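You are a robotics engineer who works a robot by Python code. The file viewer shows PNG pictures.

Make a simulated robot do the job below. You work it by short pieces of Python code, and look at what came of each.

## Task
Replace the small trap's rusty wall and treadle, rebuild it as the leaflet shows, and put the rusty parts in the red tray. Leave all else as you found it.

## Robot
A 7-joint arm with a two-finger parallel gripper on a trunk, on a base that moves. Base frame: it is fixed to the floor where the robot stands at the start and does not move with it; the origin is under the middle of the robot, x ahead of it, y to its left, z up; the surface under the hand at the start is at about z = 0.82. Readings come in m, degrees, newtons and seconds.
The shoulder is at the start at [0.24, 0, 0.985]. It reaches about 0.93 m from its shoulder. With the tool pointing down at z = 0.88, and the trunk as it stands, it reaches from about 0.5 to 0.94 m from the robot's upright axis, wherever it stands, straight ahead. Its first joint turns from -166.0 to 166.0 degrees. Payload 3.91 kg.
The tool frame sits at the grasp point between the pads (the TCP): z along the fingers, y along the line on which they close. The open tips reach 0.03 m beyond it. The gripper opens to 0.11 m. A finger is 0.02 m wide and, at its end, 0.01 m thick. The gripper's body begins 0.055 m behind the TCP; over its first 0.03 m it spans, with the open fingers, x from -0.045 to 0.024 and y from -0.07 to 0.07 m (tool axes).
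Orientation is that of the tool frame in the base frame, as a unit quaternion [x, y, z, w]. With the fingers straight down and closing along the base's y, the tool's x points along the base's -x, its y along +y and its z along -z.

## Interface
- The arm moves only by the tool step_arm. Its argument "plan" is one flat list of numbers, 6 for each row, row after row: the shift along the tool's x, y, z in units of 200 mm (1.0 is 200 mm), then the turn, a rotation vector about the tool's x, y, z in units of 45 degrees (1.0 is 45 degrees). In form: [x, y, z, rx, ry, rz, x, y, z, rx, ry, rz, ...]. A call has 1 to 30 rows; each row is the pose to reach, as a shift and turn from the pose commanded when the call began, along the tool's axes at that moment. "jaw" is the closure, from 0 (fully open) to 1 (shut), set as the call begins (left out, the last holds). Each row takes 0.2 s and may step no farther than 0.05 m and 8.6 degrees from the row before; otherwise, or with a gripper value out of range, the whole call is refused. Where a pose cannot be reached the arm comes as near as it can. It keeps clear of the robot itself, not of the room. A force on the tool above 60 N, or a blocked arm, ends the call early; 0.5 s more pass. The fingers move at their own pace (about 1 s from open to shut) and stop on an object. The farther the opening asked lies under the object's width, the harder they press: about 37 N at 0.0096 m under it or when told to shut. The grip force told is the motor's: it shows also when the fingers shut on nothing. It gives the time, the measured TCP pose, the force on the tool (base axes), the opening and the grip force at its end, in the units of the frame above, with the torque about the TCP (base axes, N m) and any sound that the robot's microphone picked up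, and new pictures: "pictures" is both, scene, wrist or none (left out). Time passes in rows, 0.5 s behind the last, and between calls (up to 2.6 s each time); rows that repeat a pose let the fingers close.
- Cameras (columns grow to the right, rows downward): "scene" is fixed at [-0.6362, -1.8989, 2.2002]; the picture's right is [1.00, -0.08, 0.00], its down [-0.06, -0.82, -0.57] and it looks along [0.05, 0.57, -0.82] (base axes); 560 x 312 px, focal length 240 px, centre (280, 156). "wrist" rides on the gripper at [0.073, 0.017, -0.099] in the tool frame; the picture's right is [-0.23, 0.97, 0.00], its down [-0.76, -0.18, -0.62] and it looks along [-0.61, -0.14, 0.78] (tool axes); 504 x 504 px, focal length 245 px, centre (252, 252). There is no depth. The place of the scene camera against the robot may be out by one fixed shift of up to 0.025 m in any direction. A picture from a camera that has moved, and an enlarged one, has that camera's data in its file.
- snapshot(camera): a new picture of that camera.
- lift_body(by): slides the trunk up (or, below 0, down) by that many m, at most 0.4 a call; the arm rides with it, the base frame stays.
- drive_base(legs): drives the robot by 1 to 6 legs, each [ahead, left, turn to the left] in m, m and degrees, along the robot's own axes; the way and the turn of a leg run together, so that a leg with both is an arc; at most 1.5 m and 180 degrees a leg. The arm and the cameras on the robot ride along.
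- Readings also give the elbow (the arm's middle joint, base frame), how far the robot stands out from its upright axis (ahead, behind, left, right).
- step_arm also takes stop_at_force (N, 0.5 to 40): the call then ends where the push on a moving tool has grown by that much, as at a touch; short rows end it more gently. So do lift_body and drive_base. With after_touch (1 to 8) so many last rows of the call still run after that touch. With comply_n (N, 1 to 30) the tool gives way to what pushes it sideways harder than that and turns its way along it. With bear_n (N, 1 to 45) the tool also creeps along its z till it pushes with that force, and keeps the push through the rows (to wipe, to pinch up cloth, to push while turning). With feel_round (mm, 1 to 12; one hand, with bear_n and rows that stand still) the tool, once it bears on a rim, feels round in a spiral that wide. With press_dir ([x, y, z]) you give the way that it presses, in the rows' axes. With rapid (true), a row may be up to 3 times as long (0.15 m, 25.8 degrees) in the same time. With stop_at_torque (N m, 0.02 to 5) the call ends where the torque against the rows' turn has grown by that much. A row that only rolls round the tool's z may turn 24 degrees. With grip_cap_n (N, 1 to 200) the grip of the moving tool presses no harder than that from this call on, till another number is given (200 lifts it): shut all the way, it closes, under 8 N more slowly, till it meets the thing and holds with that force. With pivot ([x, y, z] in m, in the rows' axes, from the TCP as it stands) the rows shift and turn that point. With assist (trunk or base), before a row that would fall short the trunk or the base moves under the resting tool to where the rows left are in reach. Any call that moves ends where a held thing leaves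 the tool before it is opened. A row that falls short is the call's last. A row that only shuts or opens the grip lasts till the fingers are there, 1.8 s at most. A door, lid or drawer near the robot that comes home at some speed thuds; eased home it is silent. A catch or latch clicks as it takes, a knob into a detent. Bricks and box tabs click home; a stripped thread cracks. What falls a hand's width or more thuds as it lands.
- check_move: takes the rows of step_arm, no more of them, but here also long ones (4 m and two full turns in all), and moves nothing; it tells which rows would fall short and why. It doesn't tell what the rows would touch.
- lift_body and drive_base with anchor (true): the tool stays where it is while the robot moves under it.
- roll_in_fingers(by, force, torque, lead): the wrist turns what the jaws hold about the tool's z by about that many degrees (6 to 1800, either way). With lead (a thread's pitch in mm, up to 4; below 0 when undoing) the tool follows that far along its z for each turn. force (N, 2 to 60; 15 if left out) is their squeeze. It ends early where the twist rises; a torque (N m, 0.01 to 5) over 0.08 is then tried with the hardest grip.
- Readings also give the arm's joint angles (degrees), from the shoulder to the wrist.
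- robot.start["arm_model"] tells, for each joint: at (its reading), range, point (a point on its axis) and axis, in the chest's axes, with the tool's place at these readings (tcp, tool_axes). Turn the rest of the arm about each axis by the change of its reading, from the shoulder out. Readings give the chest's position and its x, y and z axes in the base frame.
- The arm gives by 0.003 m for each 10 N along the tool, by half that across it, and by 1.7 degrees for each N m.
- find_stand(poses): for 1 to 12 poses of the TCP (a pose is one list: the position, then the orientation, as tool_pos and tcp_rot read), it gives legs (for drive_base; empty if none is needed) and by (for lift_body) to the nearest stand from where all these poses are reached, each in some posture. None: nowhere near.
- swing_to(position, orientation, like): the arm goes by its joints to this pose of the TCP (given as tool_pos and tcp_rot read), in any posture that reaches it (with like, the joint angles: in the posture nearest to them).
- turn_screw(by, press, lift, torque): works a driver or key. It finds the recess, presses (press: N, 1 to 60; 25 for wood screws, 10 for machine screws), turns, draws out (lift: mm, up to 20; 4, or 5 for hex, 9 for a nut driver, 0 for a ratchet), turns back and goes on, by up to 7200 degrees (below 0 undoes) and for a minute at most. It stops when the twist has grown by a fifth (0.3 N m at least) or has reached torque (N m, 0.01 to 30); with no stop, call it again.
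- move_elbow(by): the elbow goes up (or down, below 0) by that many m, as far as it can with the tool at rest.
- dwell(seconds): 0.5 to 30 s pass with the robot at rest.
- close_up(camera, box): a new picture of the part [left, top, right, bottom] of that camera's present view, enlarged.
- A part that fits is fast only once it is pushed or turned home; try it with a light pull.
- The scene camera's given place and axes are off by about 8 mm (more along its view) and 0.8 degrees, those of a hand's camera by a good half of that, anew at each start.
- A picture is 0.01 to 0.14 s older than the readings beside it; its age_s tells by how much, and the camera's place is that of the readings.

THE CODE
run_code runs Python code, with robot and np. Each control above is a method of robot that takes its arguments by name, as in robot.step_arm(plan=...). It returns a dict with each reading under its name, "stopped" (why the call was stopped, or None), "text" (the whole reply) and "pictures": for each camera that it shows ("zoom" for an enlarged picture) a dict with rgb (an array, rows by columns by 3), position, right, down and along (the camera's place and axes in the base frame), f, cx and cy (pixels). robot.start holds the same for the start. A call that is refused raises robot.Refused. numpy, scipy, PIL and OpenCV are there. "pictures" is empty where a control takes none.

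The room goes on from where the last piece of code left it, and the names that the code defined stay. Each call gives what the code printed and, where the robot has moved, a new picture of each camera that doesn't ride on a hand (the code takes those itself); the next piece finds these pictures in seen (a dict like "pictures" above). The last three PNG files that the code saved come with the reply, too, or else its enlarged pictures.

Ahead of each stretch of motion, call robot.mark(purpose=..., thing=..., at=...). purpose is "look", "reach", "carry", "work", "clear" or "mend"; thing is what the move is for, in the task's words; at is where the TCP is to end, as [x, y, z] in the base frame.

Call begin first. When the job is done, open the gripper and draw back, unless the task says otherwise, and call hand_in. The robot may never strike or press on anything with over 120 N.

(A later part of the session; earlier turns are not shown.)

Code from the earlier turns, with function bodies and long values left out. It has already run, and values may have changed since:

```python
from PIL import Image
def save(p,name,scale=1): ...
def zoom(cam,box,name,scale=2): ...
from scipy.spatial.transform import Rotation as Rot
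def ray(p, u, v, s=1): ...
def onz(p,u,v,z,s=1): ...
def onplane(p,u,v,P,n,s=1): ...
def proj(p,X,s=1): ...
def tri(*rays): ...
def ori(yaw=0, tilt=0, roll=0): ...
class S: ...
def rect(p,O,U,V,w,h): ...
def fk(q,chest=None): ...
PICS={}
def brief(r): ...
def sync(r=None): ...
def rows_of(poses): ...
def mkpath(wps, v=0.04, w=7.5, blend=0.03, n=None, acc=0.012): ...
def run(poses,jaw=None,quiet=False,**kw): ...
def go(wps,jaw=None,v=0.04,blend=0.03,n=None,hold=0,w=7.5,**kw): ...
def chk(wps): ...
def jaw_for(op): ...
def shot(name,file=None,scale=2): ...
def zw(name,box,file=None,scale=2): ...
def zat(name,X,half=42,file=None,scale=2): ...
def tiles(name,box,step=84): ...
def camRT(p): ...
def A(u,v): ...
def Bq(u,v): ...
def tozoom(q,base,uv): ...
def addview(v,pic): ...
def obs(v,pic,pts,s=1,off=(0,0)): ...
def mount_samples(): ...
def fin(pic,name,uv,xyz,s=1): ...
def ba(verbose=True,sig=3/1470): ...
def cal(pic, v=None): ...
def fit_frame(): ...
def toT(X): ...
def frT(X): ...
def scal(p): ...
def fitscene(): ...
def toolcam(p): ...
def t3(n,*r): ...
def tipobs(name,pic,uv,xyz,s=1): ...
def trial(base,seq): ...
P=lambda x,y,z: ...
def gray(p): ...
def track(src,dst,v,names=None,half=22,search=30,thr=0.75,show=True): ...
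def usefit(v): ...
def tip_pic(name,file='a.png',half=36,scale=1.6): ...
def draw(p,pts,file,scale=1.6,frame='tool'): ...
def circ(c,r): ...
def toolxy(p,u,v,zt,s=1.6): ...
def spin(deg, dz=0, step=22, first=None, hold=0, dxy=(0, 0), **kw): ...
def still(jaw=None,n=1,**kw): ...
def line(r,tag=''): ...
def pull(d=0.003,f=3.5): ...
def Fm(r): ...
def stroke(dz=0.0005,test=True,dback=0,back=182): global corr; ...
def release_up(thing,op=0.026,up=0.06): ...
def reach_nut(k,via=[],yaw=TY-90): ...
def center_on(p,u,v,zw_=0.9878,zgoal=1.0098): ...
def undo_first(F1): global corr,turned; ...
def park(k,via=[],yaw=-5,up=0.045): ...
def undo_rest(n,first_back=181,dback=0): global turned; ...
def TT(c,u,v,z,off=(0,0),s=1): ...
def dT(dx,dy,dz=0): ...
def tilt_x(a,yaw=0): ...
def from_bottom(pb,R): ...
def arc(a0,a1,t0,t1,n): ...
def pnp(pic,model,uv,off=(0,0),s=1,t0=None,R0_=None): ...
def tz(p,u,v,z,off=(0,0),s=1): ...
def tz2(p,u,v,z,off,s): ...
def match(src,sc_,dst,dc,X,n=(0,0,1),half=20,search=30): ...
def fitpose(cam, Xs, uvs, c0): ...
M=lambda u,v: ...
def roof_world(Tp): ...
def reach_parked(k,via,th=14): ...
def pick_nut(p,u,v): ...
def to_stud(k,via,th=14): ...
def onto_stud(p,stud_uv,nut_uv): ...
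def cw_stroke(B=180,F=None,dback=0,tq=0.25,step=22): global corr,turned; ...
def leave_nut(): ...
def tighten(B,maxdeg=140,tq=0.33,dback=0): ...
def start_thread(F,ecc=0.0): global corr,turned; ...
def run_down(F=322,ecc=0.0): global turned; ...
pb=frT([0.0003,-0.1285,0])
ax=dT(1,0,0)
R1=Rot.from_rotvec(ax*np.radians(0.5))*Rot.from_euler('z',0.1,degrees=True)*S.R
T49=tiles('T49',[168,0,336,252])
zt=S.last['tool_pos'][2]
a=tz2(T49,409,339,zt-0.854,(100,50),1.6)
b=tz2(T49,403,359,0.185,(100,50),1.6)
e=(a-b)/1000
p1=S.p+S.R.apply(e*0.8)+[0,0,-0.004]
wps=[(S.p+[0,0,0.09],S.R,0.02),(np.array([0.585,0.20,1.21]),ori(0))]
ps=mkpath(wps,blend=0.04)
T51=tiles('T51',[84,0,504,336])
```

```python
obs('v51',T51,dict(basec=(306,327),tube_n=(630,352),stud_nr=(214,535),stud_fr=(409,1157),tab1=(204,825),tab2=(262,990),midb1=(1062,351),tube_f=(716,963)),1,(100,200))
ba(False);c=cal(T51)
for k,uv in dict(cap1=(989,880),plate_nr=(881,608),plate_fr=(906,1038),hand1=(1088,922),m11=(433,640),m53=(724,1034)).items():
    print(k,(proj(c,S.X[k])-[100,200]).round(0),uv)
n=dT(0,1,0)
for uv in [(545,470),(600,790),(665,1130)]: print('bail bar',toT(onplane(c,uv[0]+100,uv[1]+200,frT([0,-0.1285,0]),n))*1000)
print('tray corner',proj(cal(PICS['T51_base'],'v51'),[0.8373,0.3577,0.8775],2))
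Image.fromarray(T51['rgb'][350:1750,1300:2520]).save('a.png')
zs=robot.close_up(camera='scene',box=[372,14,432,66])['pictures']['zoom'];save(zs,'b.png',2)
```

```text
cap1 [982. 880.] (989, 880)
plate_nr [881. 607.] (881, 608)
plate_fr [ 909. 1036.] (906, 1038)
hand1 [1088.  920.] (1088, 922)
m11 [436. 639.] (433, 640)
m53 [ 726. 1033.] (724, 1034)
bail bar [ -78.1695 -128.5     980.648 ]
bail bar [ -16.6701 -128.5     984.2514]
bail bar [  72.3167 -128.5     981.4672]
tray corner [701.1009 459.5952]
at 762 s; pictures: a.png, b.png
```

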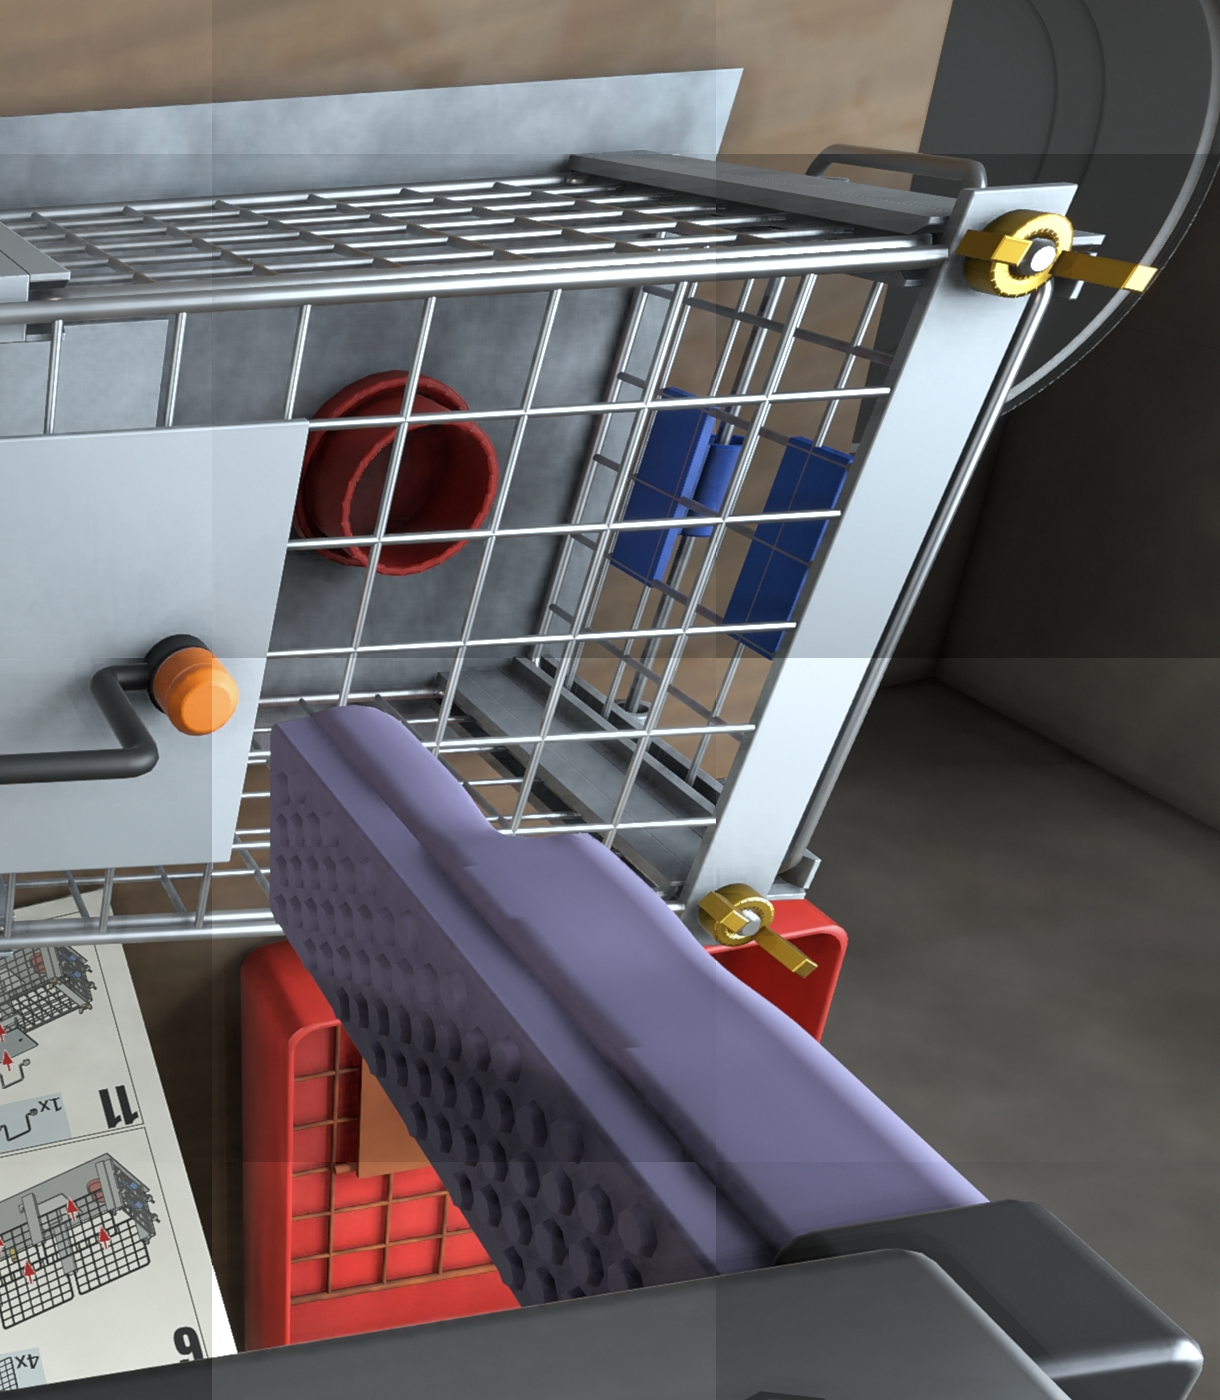

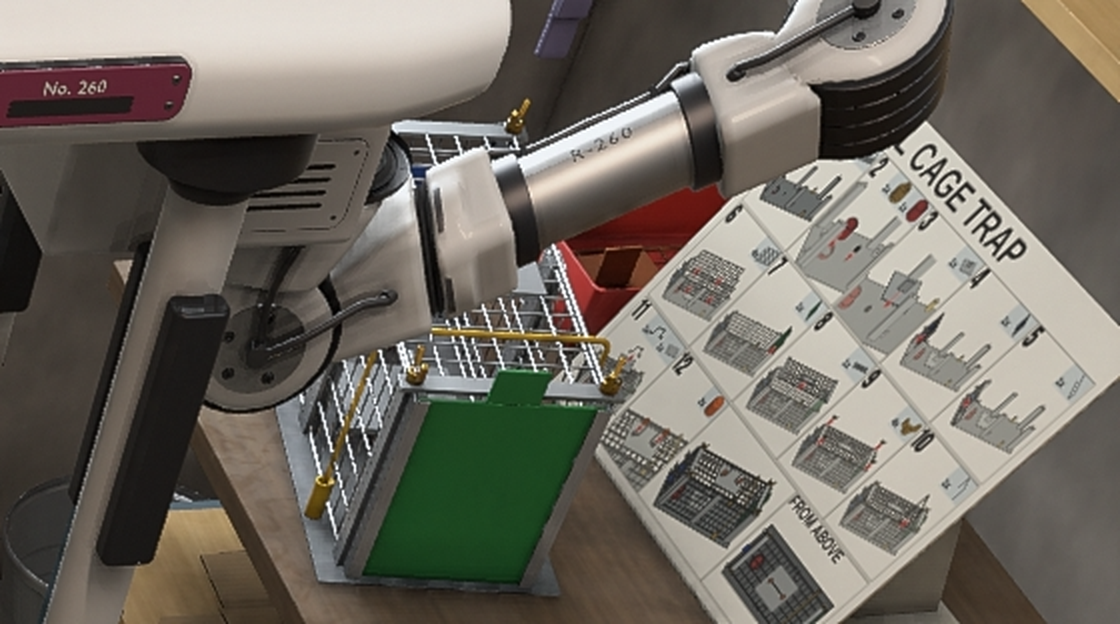

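Request:
hand_in()

```text
Handed in.
```

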